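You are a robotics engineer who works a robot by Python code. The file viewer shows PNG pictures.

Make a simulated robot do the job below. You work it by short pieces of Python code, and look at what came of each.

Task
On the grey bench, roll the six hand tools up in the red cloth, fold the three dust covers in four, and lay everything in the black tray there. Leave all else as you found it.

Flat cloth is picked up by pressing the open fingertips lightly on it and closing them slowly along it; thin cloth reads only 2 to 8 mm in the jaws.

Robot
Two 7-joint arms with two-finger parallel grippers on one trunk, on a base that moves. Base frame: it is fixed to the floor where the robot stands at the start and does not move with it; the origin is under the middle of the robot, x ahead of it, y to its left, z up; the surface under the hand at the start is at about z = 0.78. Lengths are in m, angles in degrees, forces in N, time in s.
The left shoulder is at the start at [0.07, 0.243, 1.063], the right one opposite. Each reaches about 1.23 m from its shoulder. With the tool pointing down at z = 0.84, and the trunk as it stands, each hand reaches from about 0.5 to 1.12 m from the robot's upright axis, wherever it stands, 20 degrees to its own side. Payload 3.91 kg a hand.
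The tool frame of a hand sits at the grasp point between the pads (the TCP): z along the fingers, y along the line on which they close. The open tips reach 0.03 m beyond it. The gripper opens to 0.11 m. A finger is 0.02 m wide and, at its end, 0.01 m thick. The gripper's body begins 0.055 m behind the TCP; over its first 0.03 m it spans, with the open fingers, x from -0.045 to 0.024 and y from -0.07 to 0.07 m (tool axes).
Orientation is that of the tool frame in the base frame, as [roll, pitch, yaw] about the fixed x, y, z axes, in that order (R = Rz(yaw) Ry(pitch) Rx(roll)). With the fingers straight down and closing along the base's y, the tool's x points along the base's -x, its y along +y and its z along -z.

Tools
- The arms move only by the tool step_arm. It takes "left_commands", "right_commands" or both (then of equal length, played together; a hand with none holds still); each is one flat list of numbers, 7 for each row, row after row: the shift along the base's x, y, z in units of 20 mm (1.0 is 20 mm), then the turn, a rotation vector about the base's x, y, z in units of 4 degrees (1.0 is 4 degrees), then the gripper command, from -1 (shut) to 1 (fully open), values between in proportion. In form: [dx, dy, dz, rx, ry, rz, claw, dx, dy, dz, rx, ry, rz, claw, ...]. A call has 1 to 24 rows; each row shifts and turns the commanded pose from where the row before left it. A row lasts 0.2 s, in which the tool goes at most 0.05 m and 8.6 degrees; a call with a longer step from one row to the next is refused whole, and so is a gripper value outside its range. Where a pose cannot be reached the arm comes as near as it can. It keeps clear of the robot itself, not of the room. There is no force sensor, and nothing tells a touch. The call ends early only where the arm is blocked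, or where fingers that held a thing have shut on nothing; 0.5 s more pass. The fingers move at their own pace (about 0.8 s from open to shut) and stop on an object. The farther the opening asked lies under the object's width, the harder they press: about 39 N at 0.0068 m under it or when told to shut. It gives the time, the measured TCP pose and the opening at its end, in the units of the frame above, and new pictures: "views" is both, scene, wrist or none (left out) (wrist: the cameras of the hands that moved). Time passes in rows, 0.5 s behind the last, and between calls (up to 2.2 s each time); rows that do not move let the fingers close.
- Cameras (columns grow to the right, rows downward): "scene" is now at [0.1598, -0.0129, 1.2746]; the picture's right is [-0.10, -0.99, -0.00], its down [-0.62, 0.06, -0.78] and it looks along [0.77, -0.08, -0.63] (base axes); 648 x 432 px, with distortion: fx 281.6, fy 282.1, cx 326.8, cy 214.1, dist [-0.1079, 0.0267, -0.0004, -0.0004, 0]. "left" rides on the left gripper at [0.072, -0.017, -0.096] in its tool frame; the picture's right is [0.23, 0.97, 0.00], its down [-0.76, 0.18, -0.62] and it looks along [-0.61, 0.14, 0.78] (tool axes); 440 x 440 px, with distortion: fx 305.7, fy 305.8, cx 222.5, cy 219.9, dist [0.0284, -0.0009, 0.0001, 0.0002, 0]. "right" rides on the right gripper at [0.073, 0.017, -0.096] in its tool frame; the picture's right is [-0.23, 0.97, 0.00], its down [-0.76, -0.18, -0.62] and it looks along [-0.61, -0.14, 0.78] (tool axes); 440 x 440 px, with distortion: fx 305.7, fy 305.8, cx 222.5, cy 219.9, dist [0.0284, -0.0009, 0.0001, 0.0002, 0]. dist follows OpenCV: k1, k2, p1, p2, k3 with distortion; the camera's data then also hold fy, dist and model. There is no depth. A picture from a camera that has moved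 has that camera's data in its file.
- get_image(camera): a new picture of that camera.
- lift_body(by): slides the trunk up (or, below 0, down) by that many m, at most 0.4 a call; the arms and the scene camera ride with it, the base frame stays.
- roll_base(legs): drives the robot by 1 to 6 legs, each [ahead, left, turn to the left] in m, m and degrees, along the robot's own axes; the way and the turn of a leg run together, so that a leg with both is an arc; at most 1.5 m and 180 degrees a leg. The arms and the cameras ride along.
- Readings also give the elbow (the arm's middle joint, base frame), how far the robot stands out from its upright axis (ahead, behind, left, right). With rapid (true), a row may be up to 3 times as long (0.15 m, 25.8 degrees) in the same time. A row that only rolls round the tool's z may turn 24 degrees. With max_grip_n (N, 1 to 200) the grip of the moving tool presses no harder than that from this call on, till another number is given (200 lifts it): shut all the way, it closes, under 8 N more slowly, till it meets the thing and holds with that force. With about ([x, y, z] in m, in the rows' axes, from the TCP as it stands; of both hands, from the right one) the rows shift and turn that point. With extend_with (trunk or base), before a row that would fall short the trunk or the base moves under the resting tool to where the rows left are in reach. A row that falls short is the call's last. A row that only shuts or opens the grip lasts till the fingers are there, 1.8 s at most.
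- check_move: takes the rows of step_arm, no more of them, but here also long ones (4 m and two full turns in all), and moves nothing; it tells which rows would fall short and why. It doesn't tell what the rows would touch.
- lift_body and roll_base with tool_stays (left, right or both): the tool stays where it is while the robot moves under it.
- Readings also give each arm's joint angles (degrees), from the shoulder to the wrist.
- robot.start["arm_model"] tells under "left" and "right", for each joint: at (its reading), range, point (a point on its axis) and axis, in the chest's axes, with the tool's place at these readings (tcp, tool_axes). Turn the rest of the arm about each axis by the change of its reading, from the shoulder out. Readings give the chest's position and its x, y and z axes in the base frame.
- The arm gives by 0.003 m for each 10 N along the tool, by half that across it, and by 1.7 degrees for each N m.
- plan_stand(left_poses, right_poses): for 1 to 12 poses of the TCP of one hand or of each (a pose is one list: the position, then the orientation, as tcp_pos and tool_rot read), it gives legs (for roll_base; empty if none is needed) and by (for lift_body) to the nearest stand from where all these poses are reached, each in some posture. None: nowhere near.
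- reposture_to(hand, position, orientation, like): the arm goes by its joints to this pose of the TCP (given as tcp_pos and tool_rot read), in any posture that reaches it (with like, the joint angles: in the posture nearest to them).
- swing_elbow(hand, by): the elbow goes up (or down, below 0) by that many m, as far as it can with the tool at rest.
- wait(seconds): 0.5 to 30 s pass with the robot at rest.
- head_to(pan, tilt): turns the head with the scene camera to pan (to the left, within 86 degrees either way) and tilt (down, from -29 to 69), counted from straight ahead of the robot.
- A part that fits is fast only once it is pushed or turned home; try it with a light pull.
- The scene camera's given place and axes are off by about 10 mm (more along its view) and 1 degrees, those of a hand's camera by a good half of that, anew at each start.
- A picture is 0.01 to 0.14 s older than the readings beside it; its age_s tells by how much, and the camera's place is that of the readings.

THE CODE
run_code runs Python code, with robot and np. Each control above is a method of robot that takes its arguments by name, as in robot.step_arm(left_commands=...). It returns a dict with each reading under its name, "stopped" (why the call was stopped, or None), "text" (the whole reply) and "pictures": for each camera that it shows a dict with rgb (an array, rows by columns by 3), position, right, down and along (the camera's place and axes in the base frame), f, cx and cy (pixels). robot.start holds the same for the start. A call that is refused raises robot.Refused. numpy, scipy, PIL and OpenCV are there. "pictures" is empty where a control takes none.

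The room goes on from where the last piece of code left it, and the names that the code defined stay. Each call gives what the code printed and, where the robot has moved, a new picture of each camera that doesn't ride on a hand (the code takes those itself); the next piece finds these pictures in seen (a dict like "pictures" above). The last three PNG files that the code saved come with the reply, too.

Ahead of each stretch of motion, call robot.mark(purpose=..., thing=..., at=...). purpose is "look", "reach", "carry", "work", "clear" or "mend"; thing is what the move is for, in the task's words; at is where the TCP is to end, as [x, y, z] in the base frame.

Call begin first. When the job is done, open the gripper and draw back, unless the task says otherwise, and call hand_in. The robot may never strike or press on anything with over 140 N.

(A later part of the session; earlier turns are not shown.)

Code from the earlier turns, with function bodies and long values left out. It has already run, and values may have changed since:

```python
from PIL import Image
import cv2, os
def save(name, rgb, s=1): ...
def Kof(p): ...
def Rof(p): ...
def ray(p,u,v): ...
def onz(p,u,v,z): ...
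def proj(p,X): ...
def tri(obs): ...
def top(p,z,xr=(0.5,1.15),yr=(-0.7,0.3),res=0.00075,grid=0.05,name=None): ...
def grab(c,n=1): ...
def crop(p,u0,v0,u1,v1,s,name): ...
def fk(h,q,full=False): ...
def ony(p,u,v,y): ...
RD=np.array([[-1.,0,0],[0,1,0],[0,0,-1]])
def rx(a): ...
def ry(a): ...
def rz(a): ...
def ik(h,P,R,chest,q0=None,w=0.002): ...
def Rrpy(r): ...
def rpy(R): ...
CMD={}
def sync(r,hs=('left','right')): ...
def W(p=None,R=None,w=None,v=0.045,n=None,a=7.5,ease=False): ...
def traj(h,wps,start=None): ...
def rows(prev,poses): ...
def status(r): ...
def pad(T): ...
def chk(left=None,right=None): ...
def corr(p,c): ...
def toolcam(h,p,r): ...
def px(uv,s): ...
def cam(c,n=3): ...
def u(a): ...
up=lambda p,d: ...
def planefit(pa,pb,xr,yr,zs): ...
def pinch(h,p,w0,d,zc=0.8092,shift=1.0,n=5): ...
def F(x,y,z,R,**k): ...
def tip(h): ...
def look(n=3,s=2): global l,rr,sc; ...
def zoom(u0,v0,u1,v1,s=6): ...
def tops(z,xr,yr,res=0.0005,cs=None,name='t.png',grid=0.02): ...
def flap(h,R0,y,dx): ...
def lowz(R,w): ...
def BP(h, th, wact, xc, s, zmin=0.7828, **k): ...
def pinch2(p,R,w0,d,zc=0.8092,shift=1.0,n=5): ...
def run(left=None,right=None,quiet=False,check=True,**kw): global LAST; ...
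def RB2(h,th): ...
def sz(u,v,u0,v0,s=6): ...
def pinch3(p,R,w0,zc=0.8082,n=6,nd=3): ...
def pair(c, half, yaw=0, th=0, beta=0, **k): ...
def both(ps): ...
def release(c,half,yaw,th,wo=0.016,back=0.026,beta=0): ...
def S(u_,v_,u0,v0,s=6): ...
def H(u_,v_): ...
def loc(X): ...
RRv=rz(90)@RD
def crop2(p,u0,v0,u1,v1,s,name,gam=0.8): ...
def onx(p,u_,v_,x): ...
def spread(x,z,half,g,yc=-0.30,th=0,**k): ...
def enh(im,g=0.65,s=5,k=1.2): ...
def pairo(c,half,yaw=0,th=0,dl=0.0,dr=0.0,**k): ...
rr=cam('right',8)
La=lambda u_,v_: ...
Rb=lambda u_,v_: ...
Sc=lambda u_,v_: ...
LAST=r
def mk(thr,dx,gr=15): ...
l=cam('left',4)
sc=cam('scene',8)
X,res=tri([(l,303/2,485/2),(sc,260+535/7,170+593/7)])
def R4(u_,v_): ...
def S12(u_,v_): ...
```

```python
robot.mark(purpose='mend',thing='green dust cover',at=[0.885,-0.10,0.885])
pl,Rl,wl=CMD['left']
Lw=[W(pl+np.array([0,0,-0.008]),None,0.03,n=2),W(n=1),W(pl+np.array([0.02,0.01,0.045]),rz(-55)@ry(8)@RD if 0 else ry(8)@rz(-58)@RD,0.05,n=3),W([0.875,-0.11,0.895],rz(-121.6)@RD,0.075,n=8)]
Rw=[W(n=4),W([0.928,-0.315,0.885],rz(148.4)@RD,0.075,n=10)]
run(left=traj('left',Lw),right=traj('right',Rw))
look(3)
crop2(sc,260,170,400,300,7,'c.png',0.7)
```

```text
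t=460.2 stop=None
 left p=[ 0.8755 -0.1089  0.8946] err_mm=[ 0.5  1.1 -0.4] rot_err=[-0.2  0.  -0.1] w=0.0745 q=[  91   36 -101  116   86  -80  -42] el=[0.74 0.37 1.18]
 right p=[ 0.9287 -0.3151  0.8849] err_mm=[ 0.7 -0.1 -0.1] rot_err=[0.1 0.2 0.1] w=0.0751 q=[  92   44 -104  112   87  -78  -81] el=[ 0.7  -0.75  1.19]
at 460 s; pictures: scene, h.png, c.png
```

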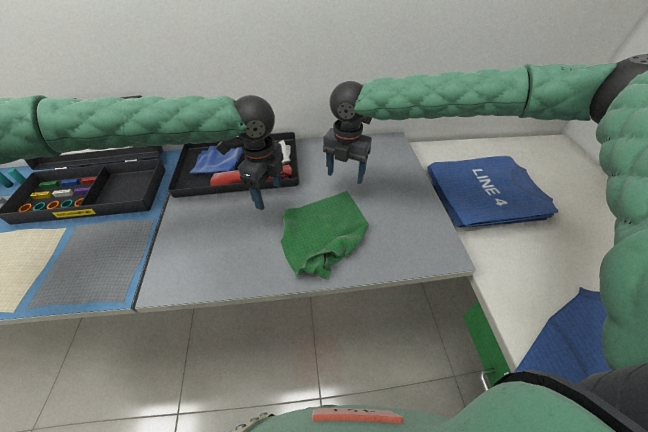

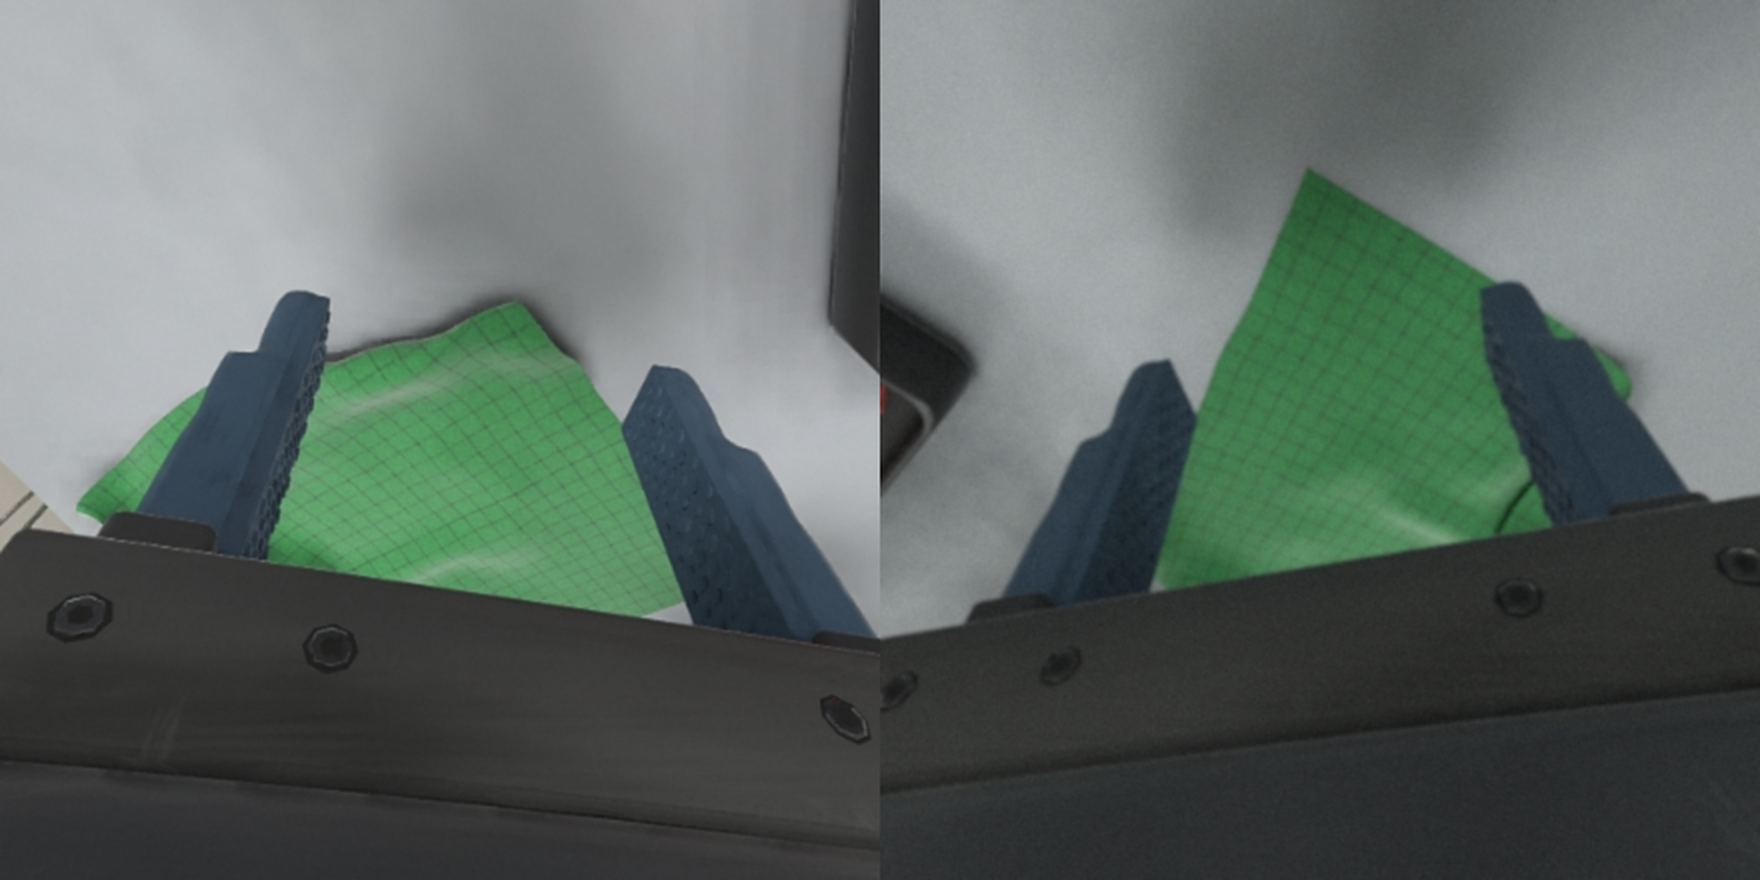

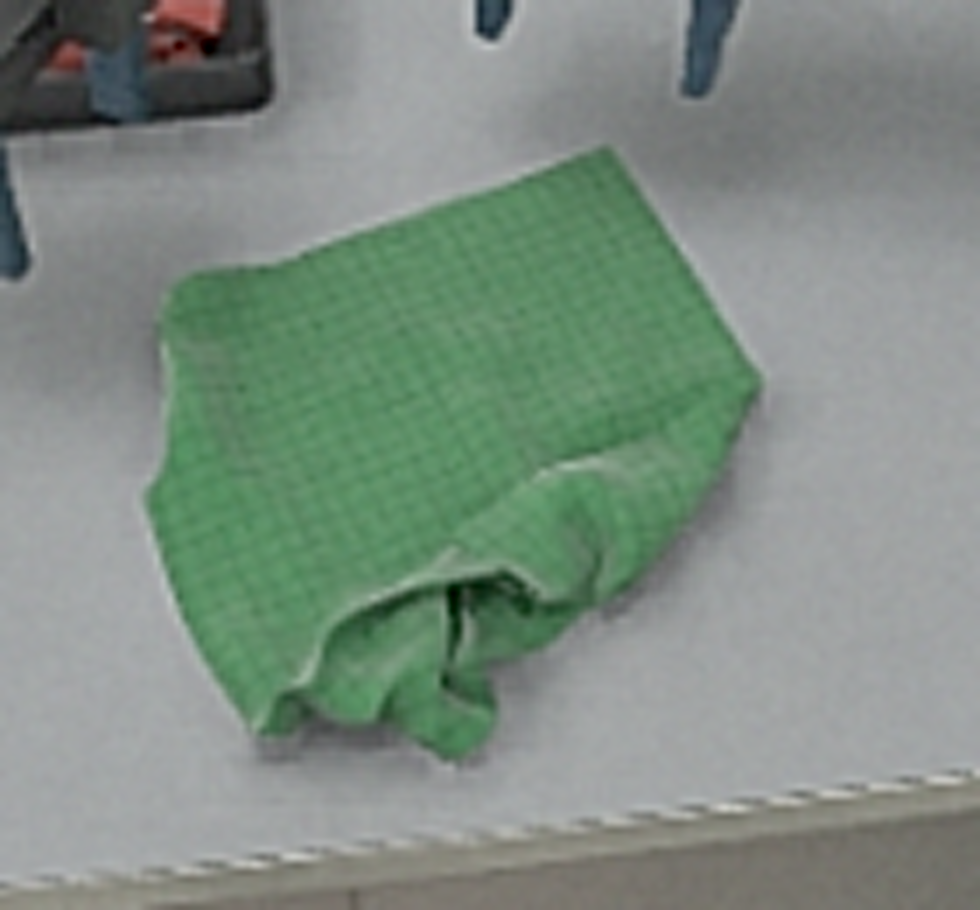

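```python
def S7(u_,v_): return (sc,260+u_/7,170+v_/7)
for nm,uv in dict(S=(607,145),fold=(762,378),Qv=(185,278),Lf=(147,495),P=(258,735),k=(290,265),n=(455,760)).items():
    print(nm,np.round(onz(*S7(*uv),0.783),3))
print(tri([H(516,303),S7(180,285)]))
print(np.round(onz(*H(1309,168),0.781),4),np.round(onz(*H(580,362),0.783),3),np.round(onz(*H(325,362),0.783),3),np.round(onz(*H(78,505),0.783),3))
crop2(l,130,120,330,260,6,'a.png',0.8)
```

```text
S [ 0.946 -0.327  0.783]
fold [ 0.812 -0.362  0.783]
Qv [ 0.896 -0.145  0.783]
Lf [ 0.791 -0.126  0.783]
P [ 0.687 -0.159  0.783]
k [ 0.897 -0.187  0.783]
n [ 0.669 -0.223  0.783]
(array([ 0.88530619, -0.13918205,  0.78600179]), [np.float64(0.0051912374327012754), np.float64(0.005191237432701284)])
[ 0.9513 -0.3291  0.781 ] [ 0.9   -0.168  0.783] [ 0.806 -0.136  0.783] [ 0.663 -0.169  0.783]
at 460 s; pictures: a.png
```

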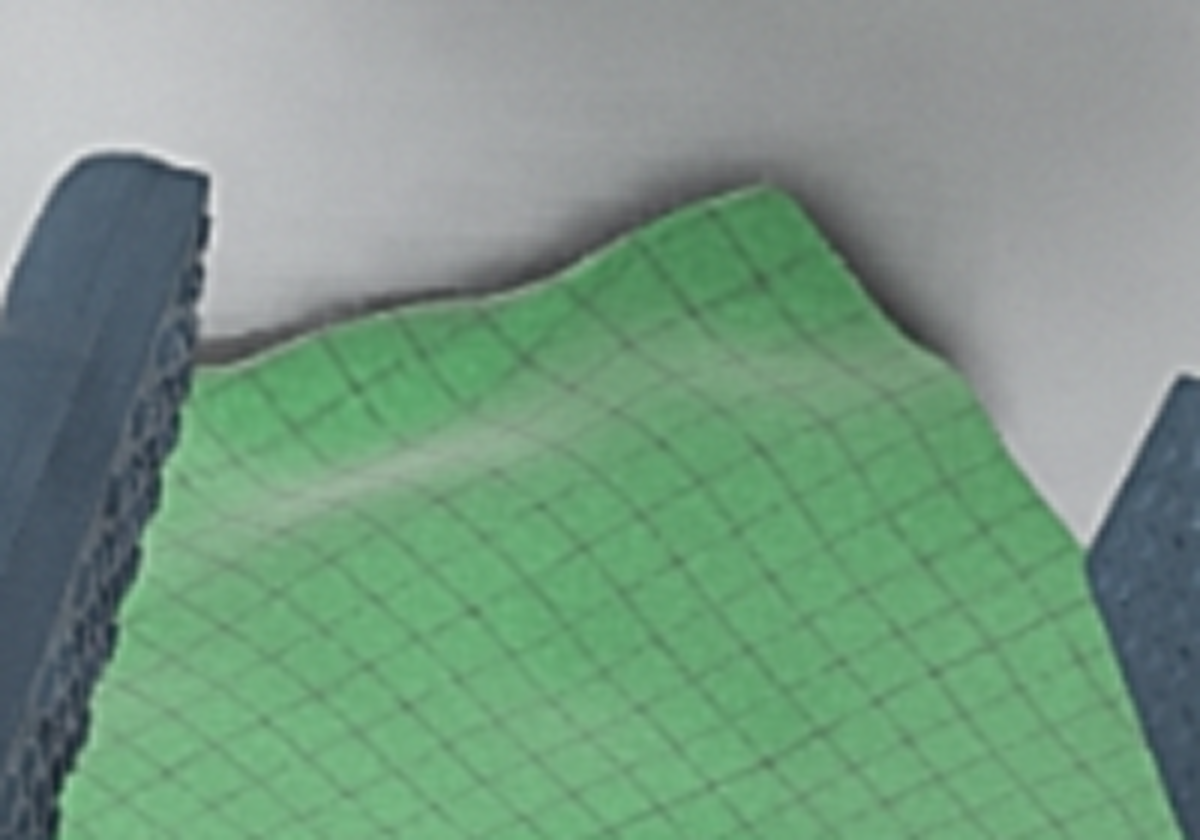

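```python
l=cam('left',5); rr=cam('right',6); sc=cam('scene',8)
ims=[top(c,0.782,(0.64,0.98),(-0.38,-0.08),res=0.0005,grid=0) for c in (l,rr,sc)]
im=np.hstack(ims).astype(np.float32)
bl=cv2.GaussianBlur(im,(0,0),5); im=np.clip(im+2.0*(im-bl),0,255).astype(np.uint8)
Image.fromarray(im).save('t.png')
```

```text
at 460 s; pictures: t.png
```

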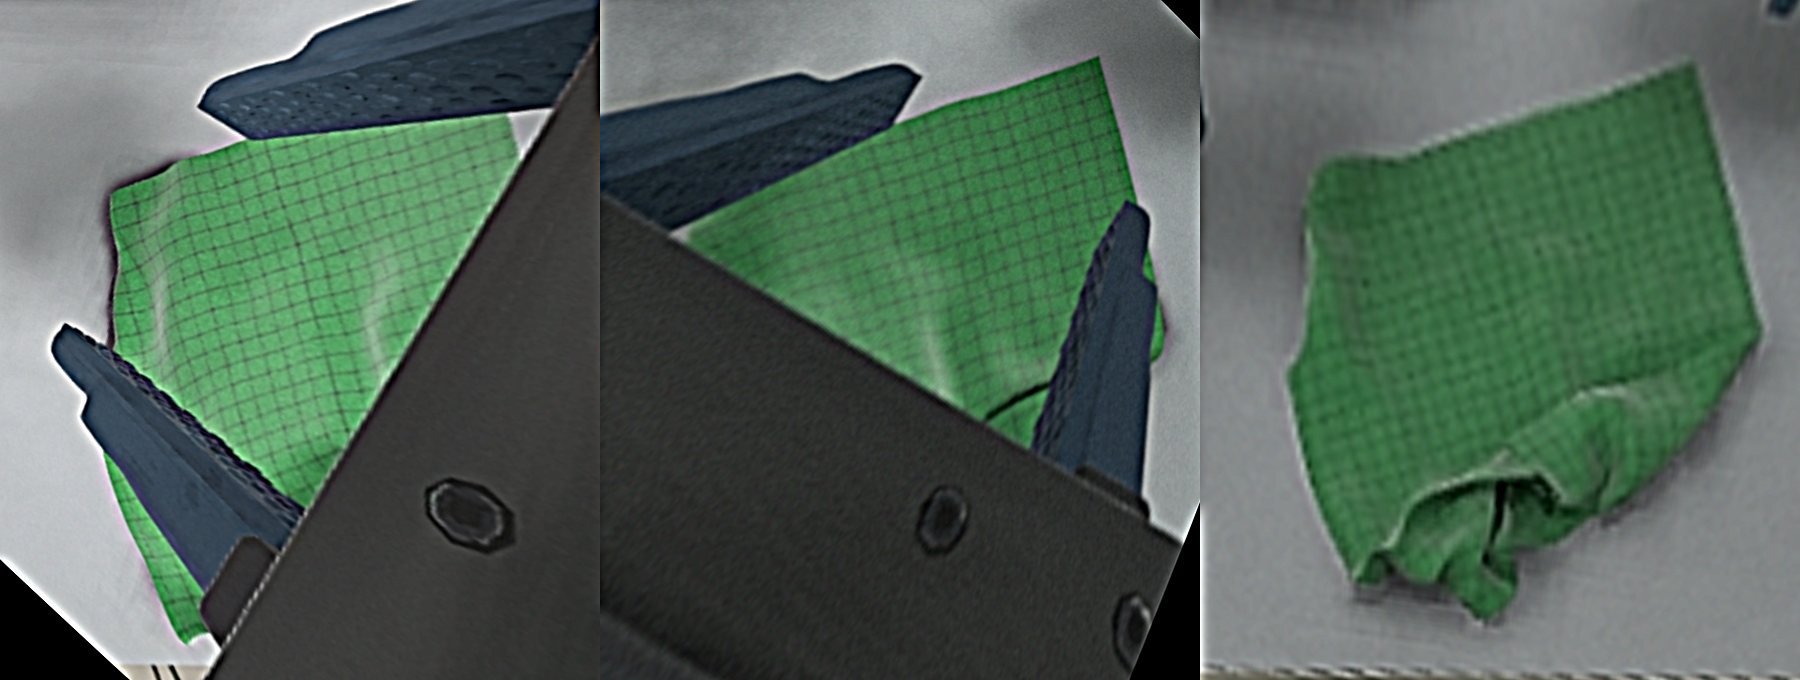

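```python
robot.mark(purpose='mend',thing='green dust cover',at=[0.9284,-0.3161,0.8085])
RS=rz(150)@RD; RQ=rz(-122)@RD
Rw=[W([0.9284,-0.3161,0.818],RS,0.075,n=3),W([0.9284,-0.3161,0.8083],n=2),W(n=1),W(w=0.008,n=7),W(w=0.0,n=1),W(n=2),W([0.915,-0.308,0.83],n=3)]
Lw=[W([0.845,-0.19,0.85],RQ,0.042,n=8),W(n=8)]
run(left=traj('left',Lw),right=traj('right',Rw))
look(2)
```

```text
t=465.9 stop=None
 left p=[ 0.8452 -0.1903  0.8503] err_mm=[ 0.2 -0.3  0.3] rot_err=[0.2 0.2 0. ] w=0.0424 q=[  88   27 -102  114   82  -79  -34] el=[0.78 0.3  1.15]
 right p=[ 0.9156 -0.3081  0.8302] err_mm=[ 0.6 -0.1  0.2] rot_err=[ 0.1  0.  -0. ] w=0.0024 q=[  89   43 -106  112   82  -75  -80] el=[ 0.7  -0.75  1.16]
at 466 s; pictures: scene, h.png
```

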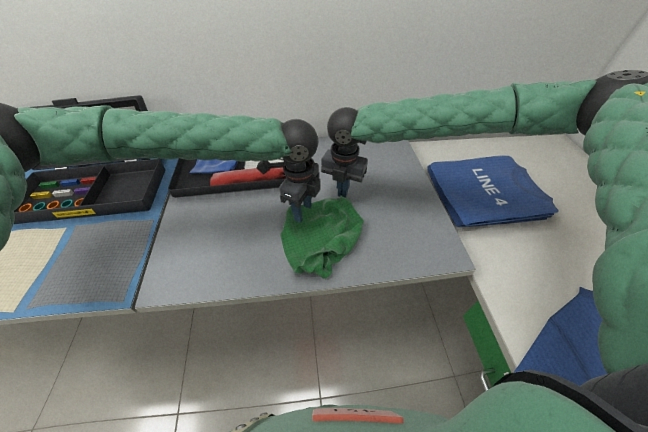

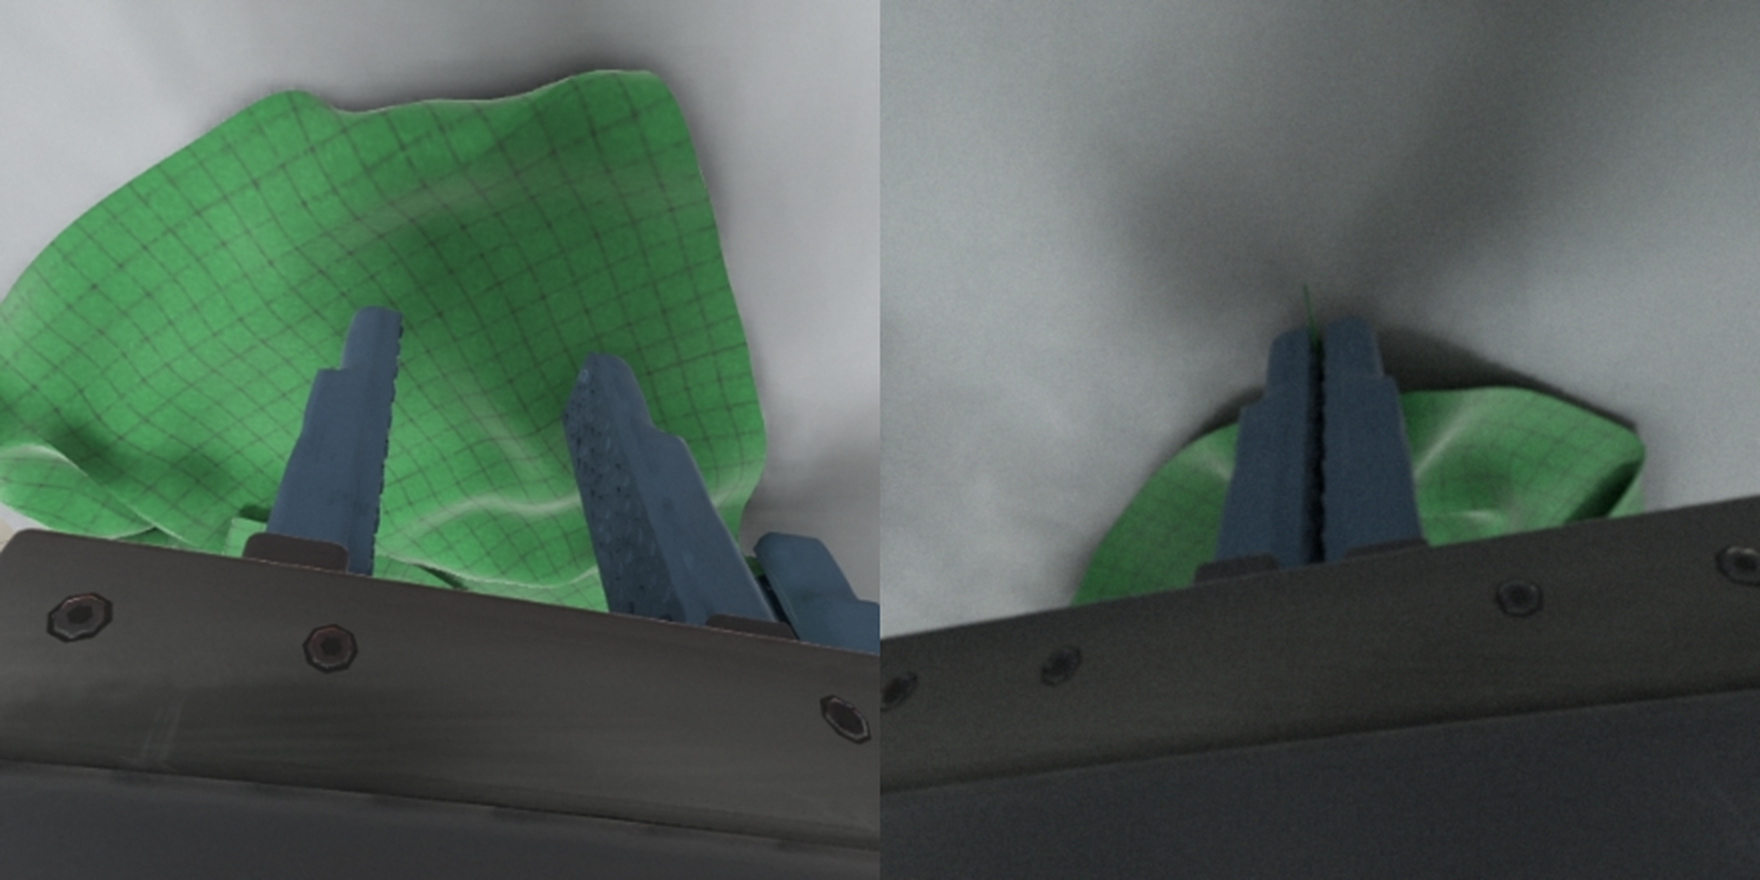

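```python
robot.mark(purpose='mend',thing='green dust cover',at=[0.845,-0.19,0.95])
Lw=pinch3([0.846,-0.189],RQ,0.042,zc=0.8072,n=5,nd=2)
run(left=traj('left',Lw),quiet=True)
print(LAST['left_width'])
if LAST['left_width']>0.001:
    run(left=traj('left',[W([0.85,-0.185,0.87],n=3),W([0.86,-0.175,0.955],n=4)]),right=traj('right',[W([0.915,-0.305,0.875],n=3),W([0.92,-0.295,0.955],n=4)]))
look(2)
crop2(sc,250,130,400,290,6,'c.png',0.7)
```

```text
0.0
at 469 s; pictures: scene, h.png, c.png
```

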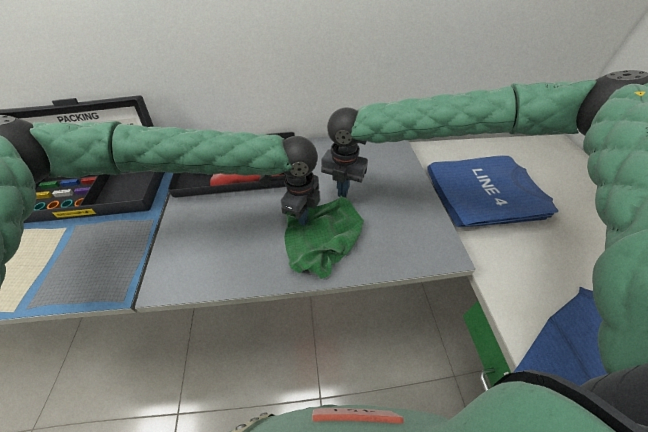

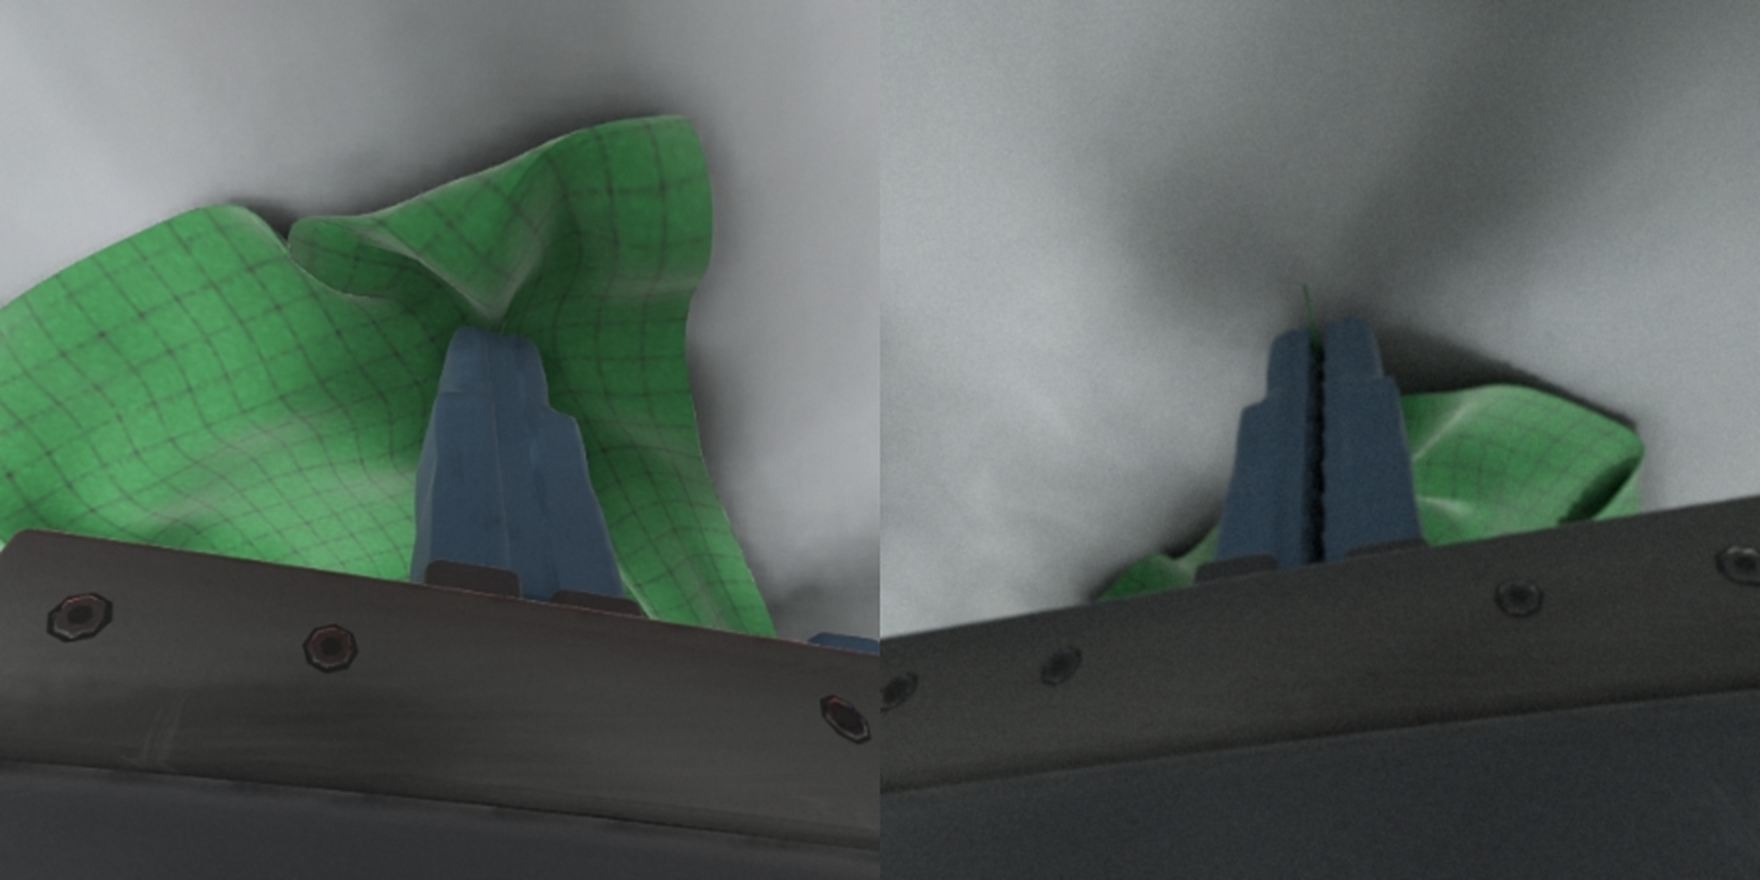

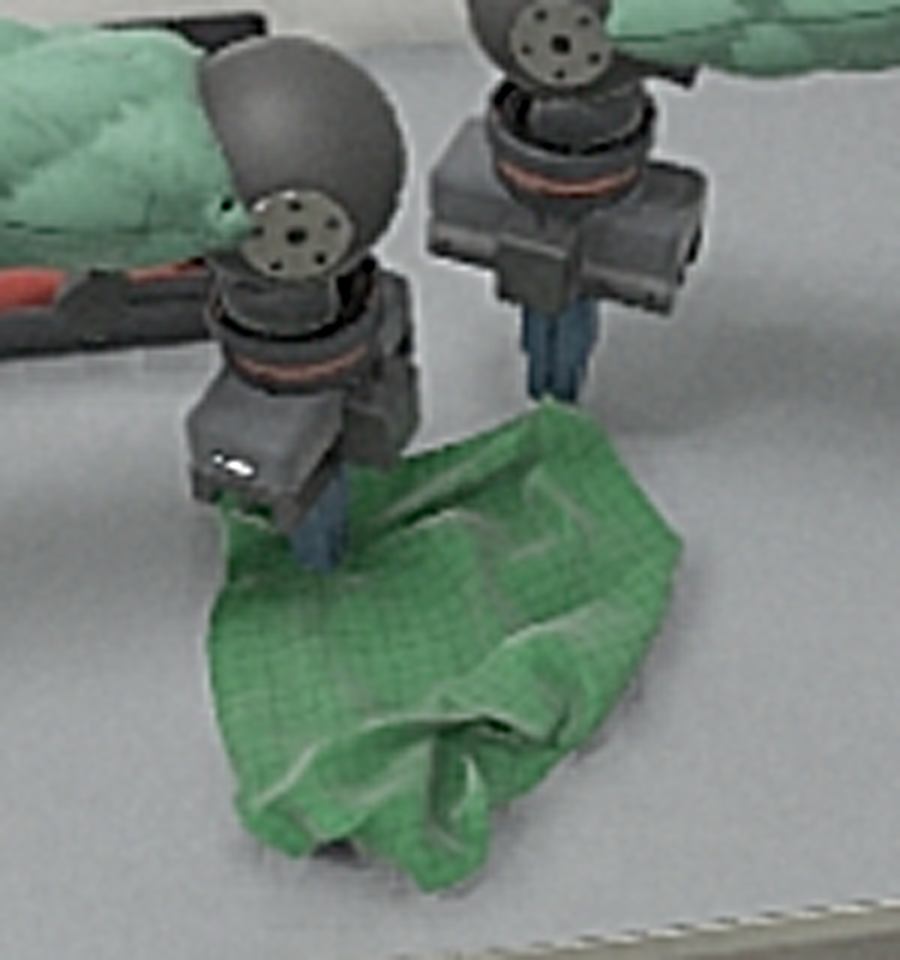

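```python
robot.mark(purpose='mend',thing='green dust cover',at=[0.805,-0.195,0.8075])
Lw=[W([0.843,-0.189,0.828],None,0.012,n=2),W([0.812,-0.194,0.832],None,0.06,n=3)]+pinch3([0.806,-0.195],RQ,0.06,zc=0.8076,n=7,nd=2)
run(left=traj('left',Lw),quiet=True)
print(LAST['left_width'])
if LAST['left_width']>0.001:
    run(left=traj('left',[W([0.815,-0.19,0.87],n=3),W([0.84,-0.175,0.975],n=5)]),right=traj('right',[W([0.905,-0.305,0.875],n=3),W([0.905,-0.295,0.975],n=5)]))
look(2)
crop2(sc,250,130,400,290,6,'c.png',0.7)
```

```text
0.0019
t=476.2 stop=None
 left p=[ 0.8397 -0.1752  0.9754] err_mm=[-0.3 -0.2  0.4] rot_err=[ 0.2 -0.1 -0.3] w=0.0019 q=[ 95  30 -96 118  92 -84 -35] el=[0.77 0.32 1.22]
 right p=[ 0.9048 -0.2944  0.9753] err_mm=[-0.2  0.6  0.3] rot_err=[ 0.1  0.  -0. ] w=0.0024 q=[  98   44 -101  116   93  -83  -79] el=[ 0.7  -0.75  1.23]
at 478 s; pictures: scene, h.png, c.png
```

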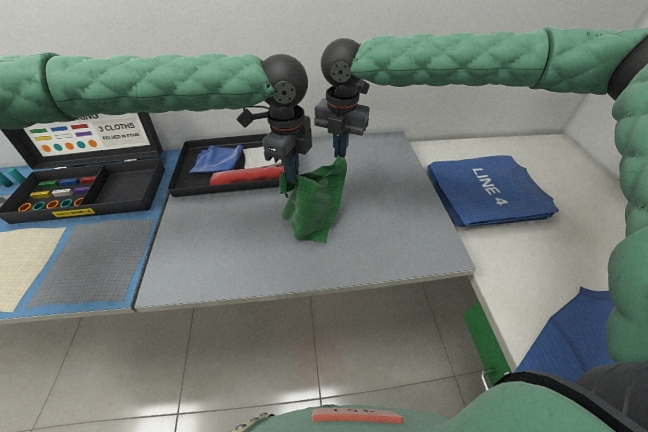

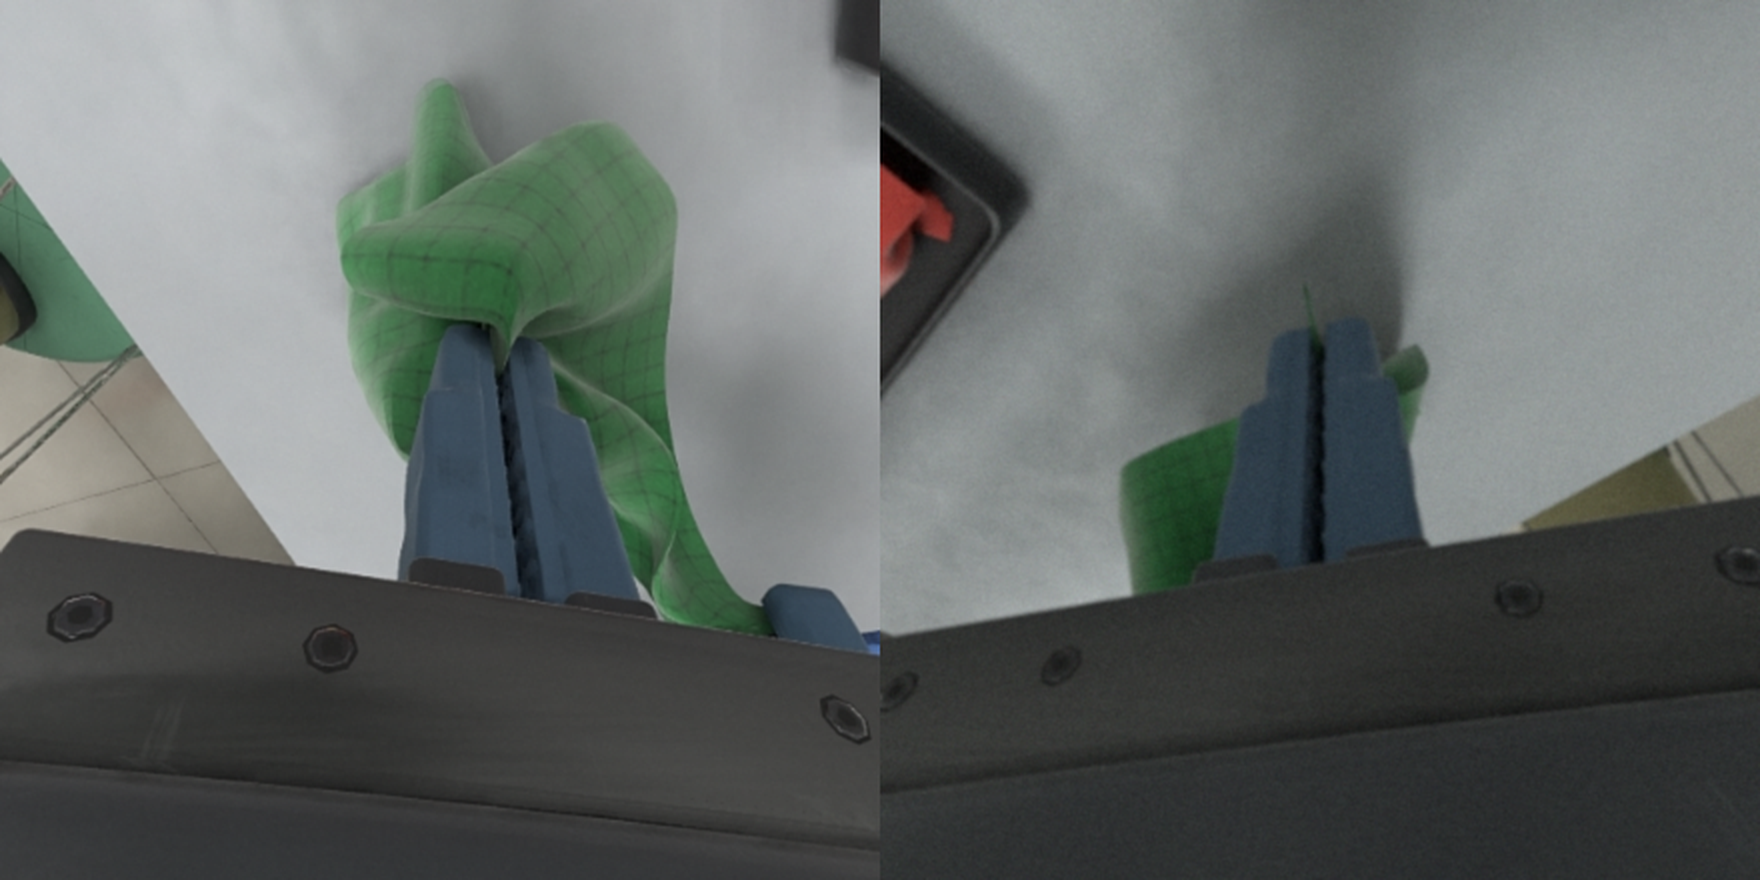

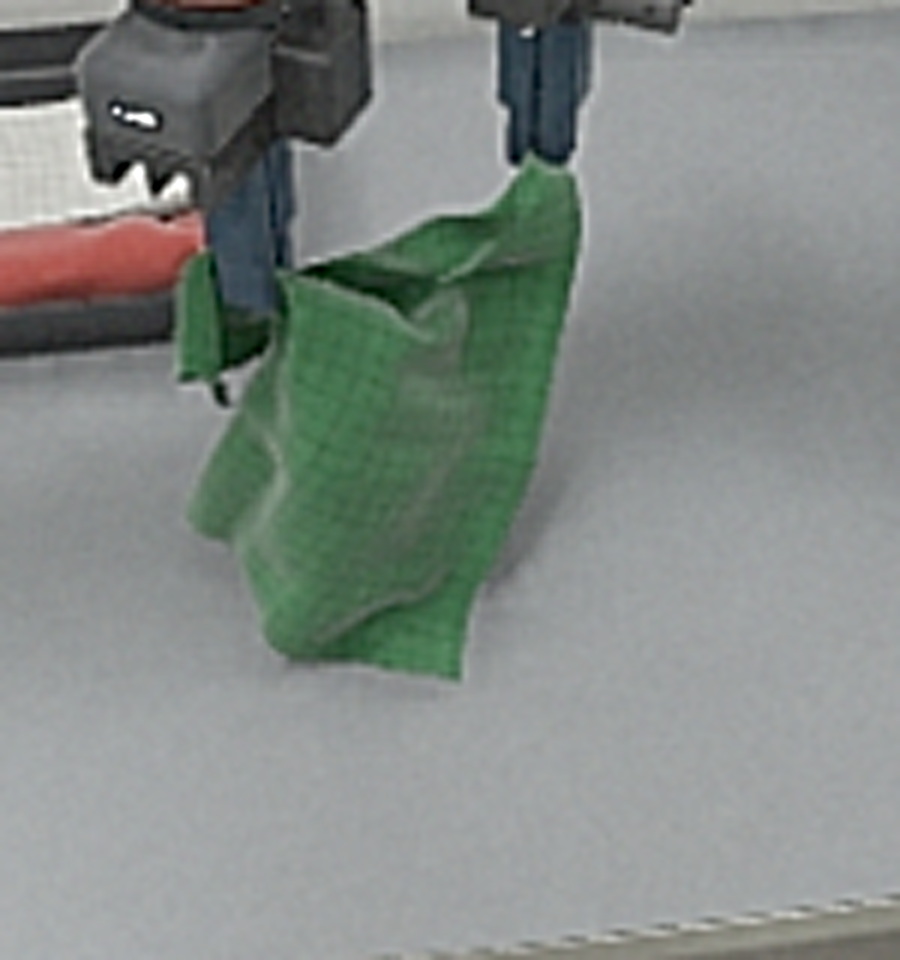

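```python
def S6(u_,v_): return (sc,250+u_/6,130+v_/6)
print([np.round(onz(*S6(*uv),0.781),3) for uv in [(460,680),(330,657),(468,605)]])
robot.mark(purpose='mend',thing='green dust cover',at=[0.79,-0.23,0.89])
Lw=[W([0.88,-0.165,0.925],n=3),W([0.905,-0.155,0.875],n=3),W(w=0.03,n=2),W(n=1),W([0.895,-0.155,0.925],None,0.05,n=3),W([0.82,-0.19,0.925],rz(-60)@RD,0.075,n=6),W([0.79,-0.215,0.90],rz(0)@RD,0.075,n=5)]
Rw=[W([0.935,-0.30,0.925],n=3),W([0.96,-0.305,0.875],n=3)]
run(left=traj('left',Lw),right=traj('right',Rw))
look(2)
crop2(sc,250,130,400,290,6,'c.png',0.7)
```

```text
[array([ 0.766, -0.241,  0.781]), array([ 0.785, -0.188,  0.781]), array([ 0.805, -0.25 ,  0.781])]
Traceback (most recent call last):
  File "code172", line 6, in <module>
    run(left=traj('left',Lw),right=traj('right',Rw))
    ~~~^^^^^^^^^^^^^^^^^^^^^^^^^^^^^^^^^^^^^^^^^^^^^
  File "code55", line 15, in run
    r=robot.step_arm(**a,**kw); LAST=r
Refused: row 13 steps farther than a row can; nothing moved
at 478 s; pictures: scene
```

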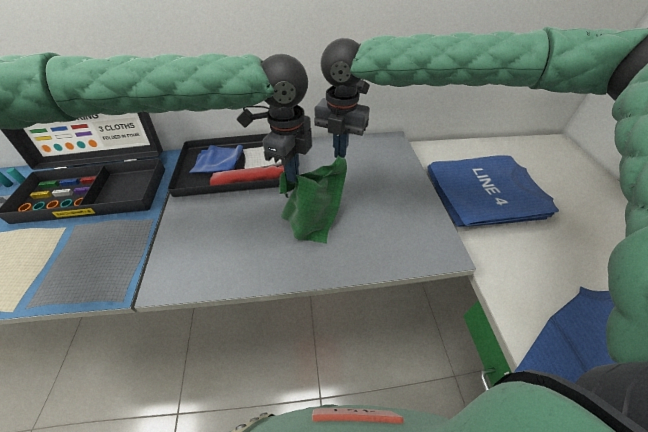

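```python
robot.mark(purpose='mend',thing='green dust cover',at=[0.79,-0.22,0.89])
Lw=[W([0.88,-0.165,0.925],n=3),W([0.905,-0.155,0.875],n=3),W(w=0.03,n=2),W(n=1),W([0.895,-0.155,0.925],rz(-104)@RD,0.05,n=3),W([0.82,-0.185,0.925],rz(-38)@RD,0.075,n=8),W([0.79,-0.225,0.895],rz(27)@RD,0.075,n=8)]
Rw=[W([0.935,-0.30,0.925],n=3),W([0.96,-0.305,0.875],n=3)]
run(left=traj('left',Lw),right=traj('right',Rw))
look(2)
crop2(sc,250,130,400,290,6,'c.png',0.7)
```

```text
t=484.8 stop=None
 left p=[ 0.7892 -0.2259  0.8952] err_mm=[-0.8 -0.9  0.2] rot_err=[ 0.2  0.2 -0.1] w=0.0751 q=[ 88  24 -98 120  83 -84 122] el=[0.79 0.27 1.15]
 right p=[ 0.9597 -0.3045  0.8747] err_mm=[-0.3  0.5 -0.3] rot_err=[ 0.1  0.  -0. ] w=0.0024 q=[  92   41 -104  107   87  -77  -84] el=[ 0.72 -0.73  1.18]
at 485 s; pictures: scene, h.png, c.png
```

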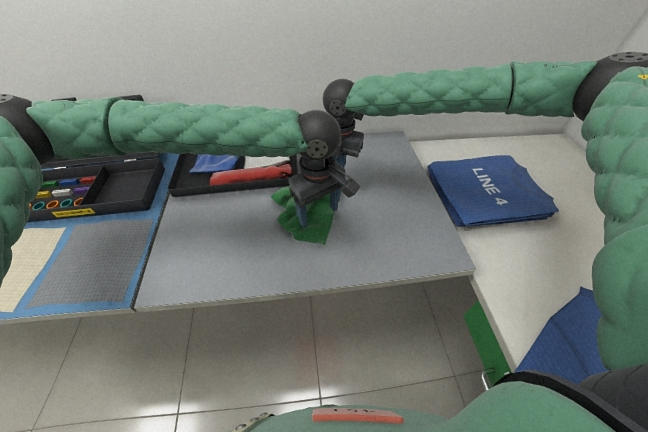

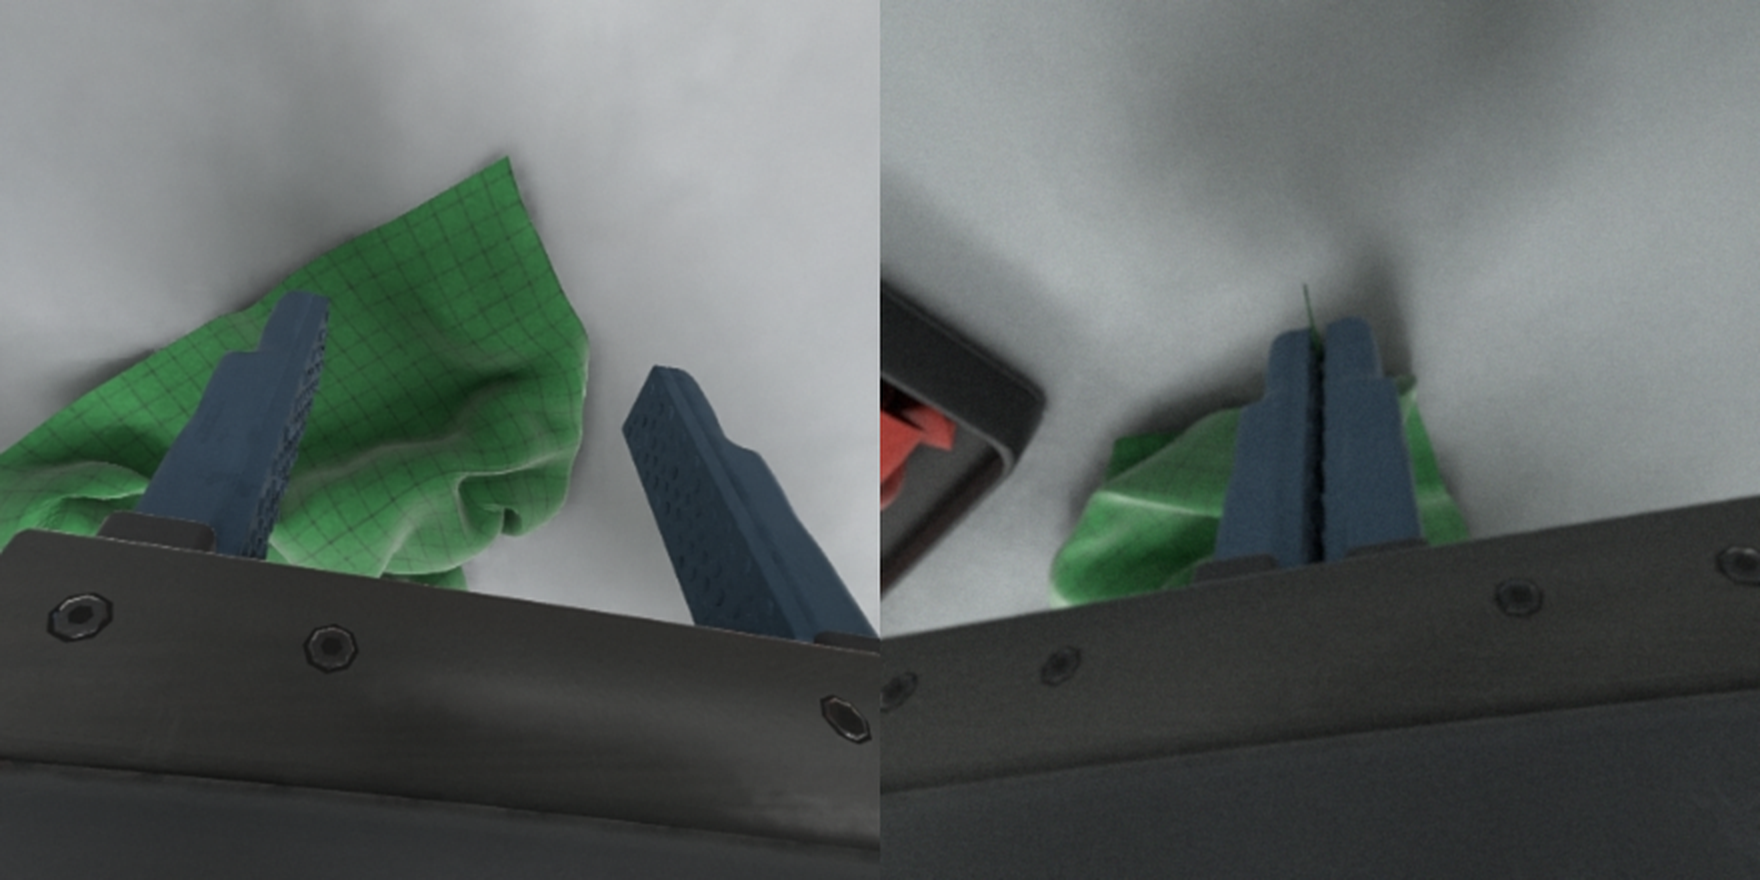

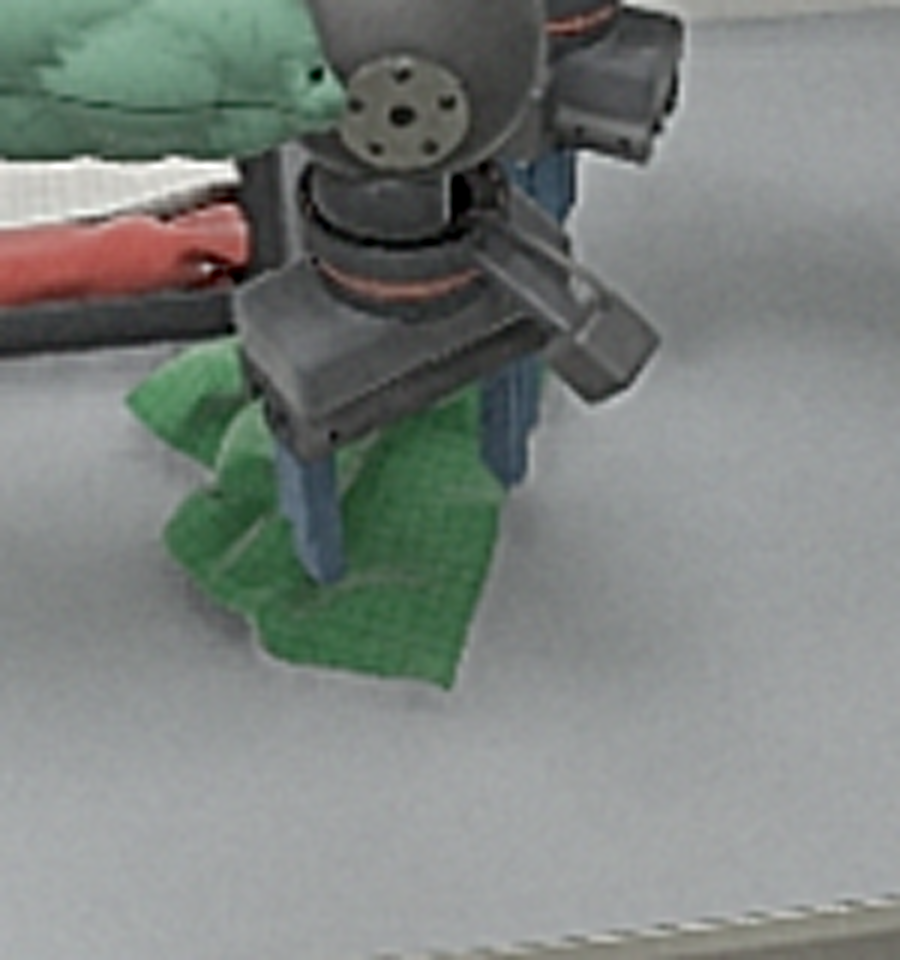

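```python
t0=onz(*H(508,156),0.7815); a=onz(*H(585,325),0.7815); b=onz(*H(310,265),0.7815)
print(t0,a,b,tri([H(508,156),S6(452,690)]))
ea=(a-t0)/np.linalg.norm(a-t0); eb=(b-t0)/np.linalg.norm(b-t0); bi=(ea+eb)/np.linalg.norm(ea+eb)
ang=np.degrees(np.arctan2(bi[1],bi[0])); print(ang,np.degrees(np.arccos(ea@eb)))
c=t0+0.026*bi; print(c)
robot.mark(purpose='reach',thing='green dust cover',at=[float(c[0]),float(c[1]),0.8085])
RR_=rz(ang)@RD
Lw=[W([c[0],c[1],0.818],RR_,0.078,n=3),W([c[0],c[1],0.8083],n=2),W(n=1),W(w=0.008,n=7),W(w=0.0,n=1),W(n=2)]
run(left=traj('left',Lw))
look(1)
```

```text
[ 0.76157566 -0.23510714  0.7815    ] [ 0.78613162 -0.17188861  0.7815    ] [ 0.83252288 -0.2644747   0.7815    ] (array([ 0.76099278, -0.23615962,  0.78196179]), [np.float64(0.001052401379685845), np.float64(0.0010524013796859642)])
23.14297728940466 91.25873946063477
[ 0.78548336 -0.22488844  0.7815    ]
t=489.2 stop=None
 left p=[ 0.7853 -0.2254  0.8102] err_mm=[-0.2 -0.5  1.9] rot_err=[-0. -0. -0.] w=0.0016 q=[  82   24 -102  118   76  -80  119] el=[0.79 0.27 1.1 ]
 right p=[ 0.9597 -0.3046  0.8746] err_mm=[-0.3  0.4 -0.4] rot_err=[ 0.1  0.  -0. ] w=0.0024 q=[  92   41 -104  107   87  -77  -84] el=[ 0.72 -0.73  1.18]
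at 489 s; pictures: scene, h.png
```

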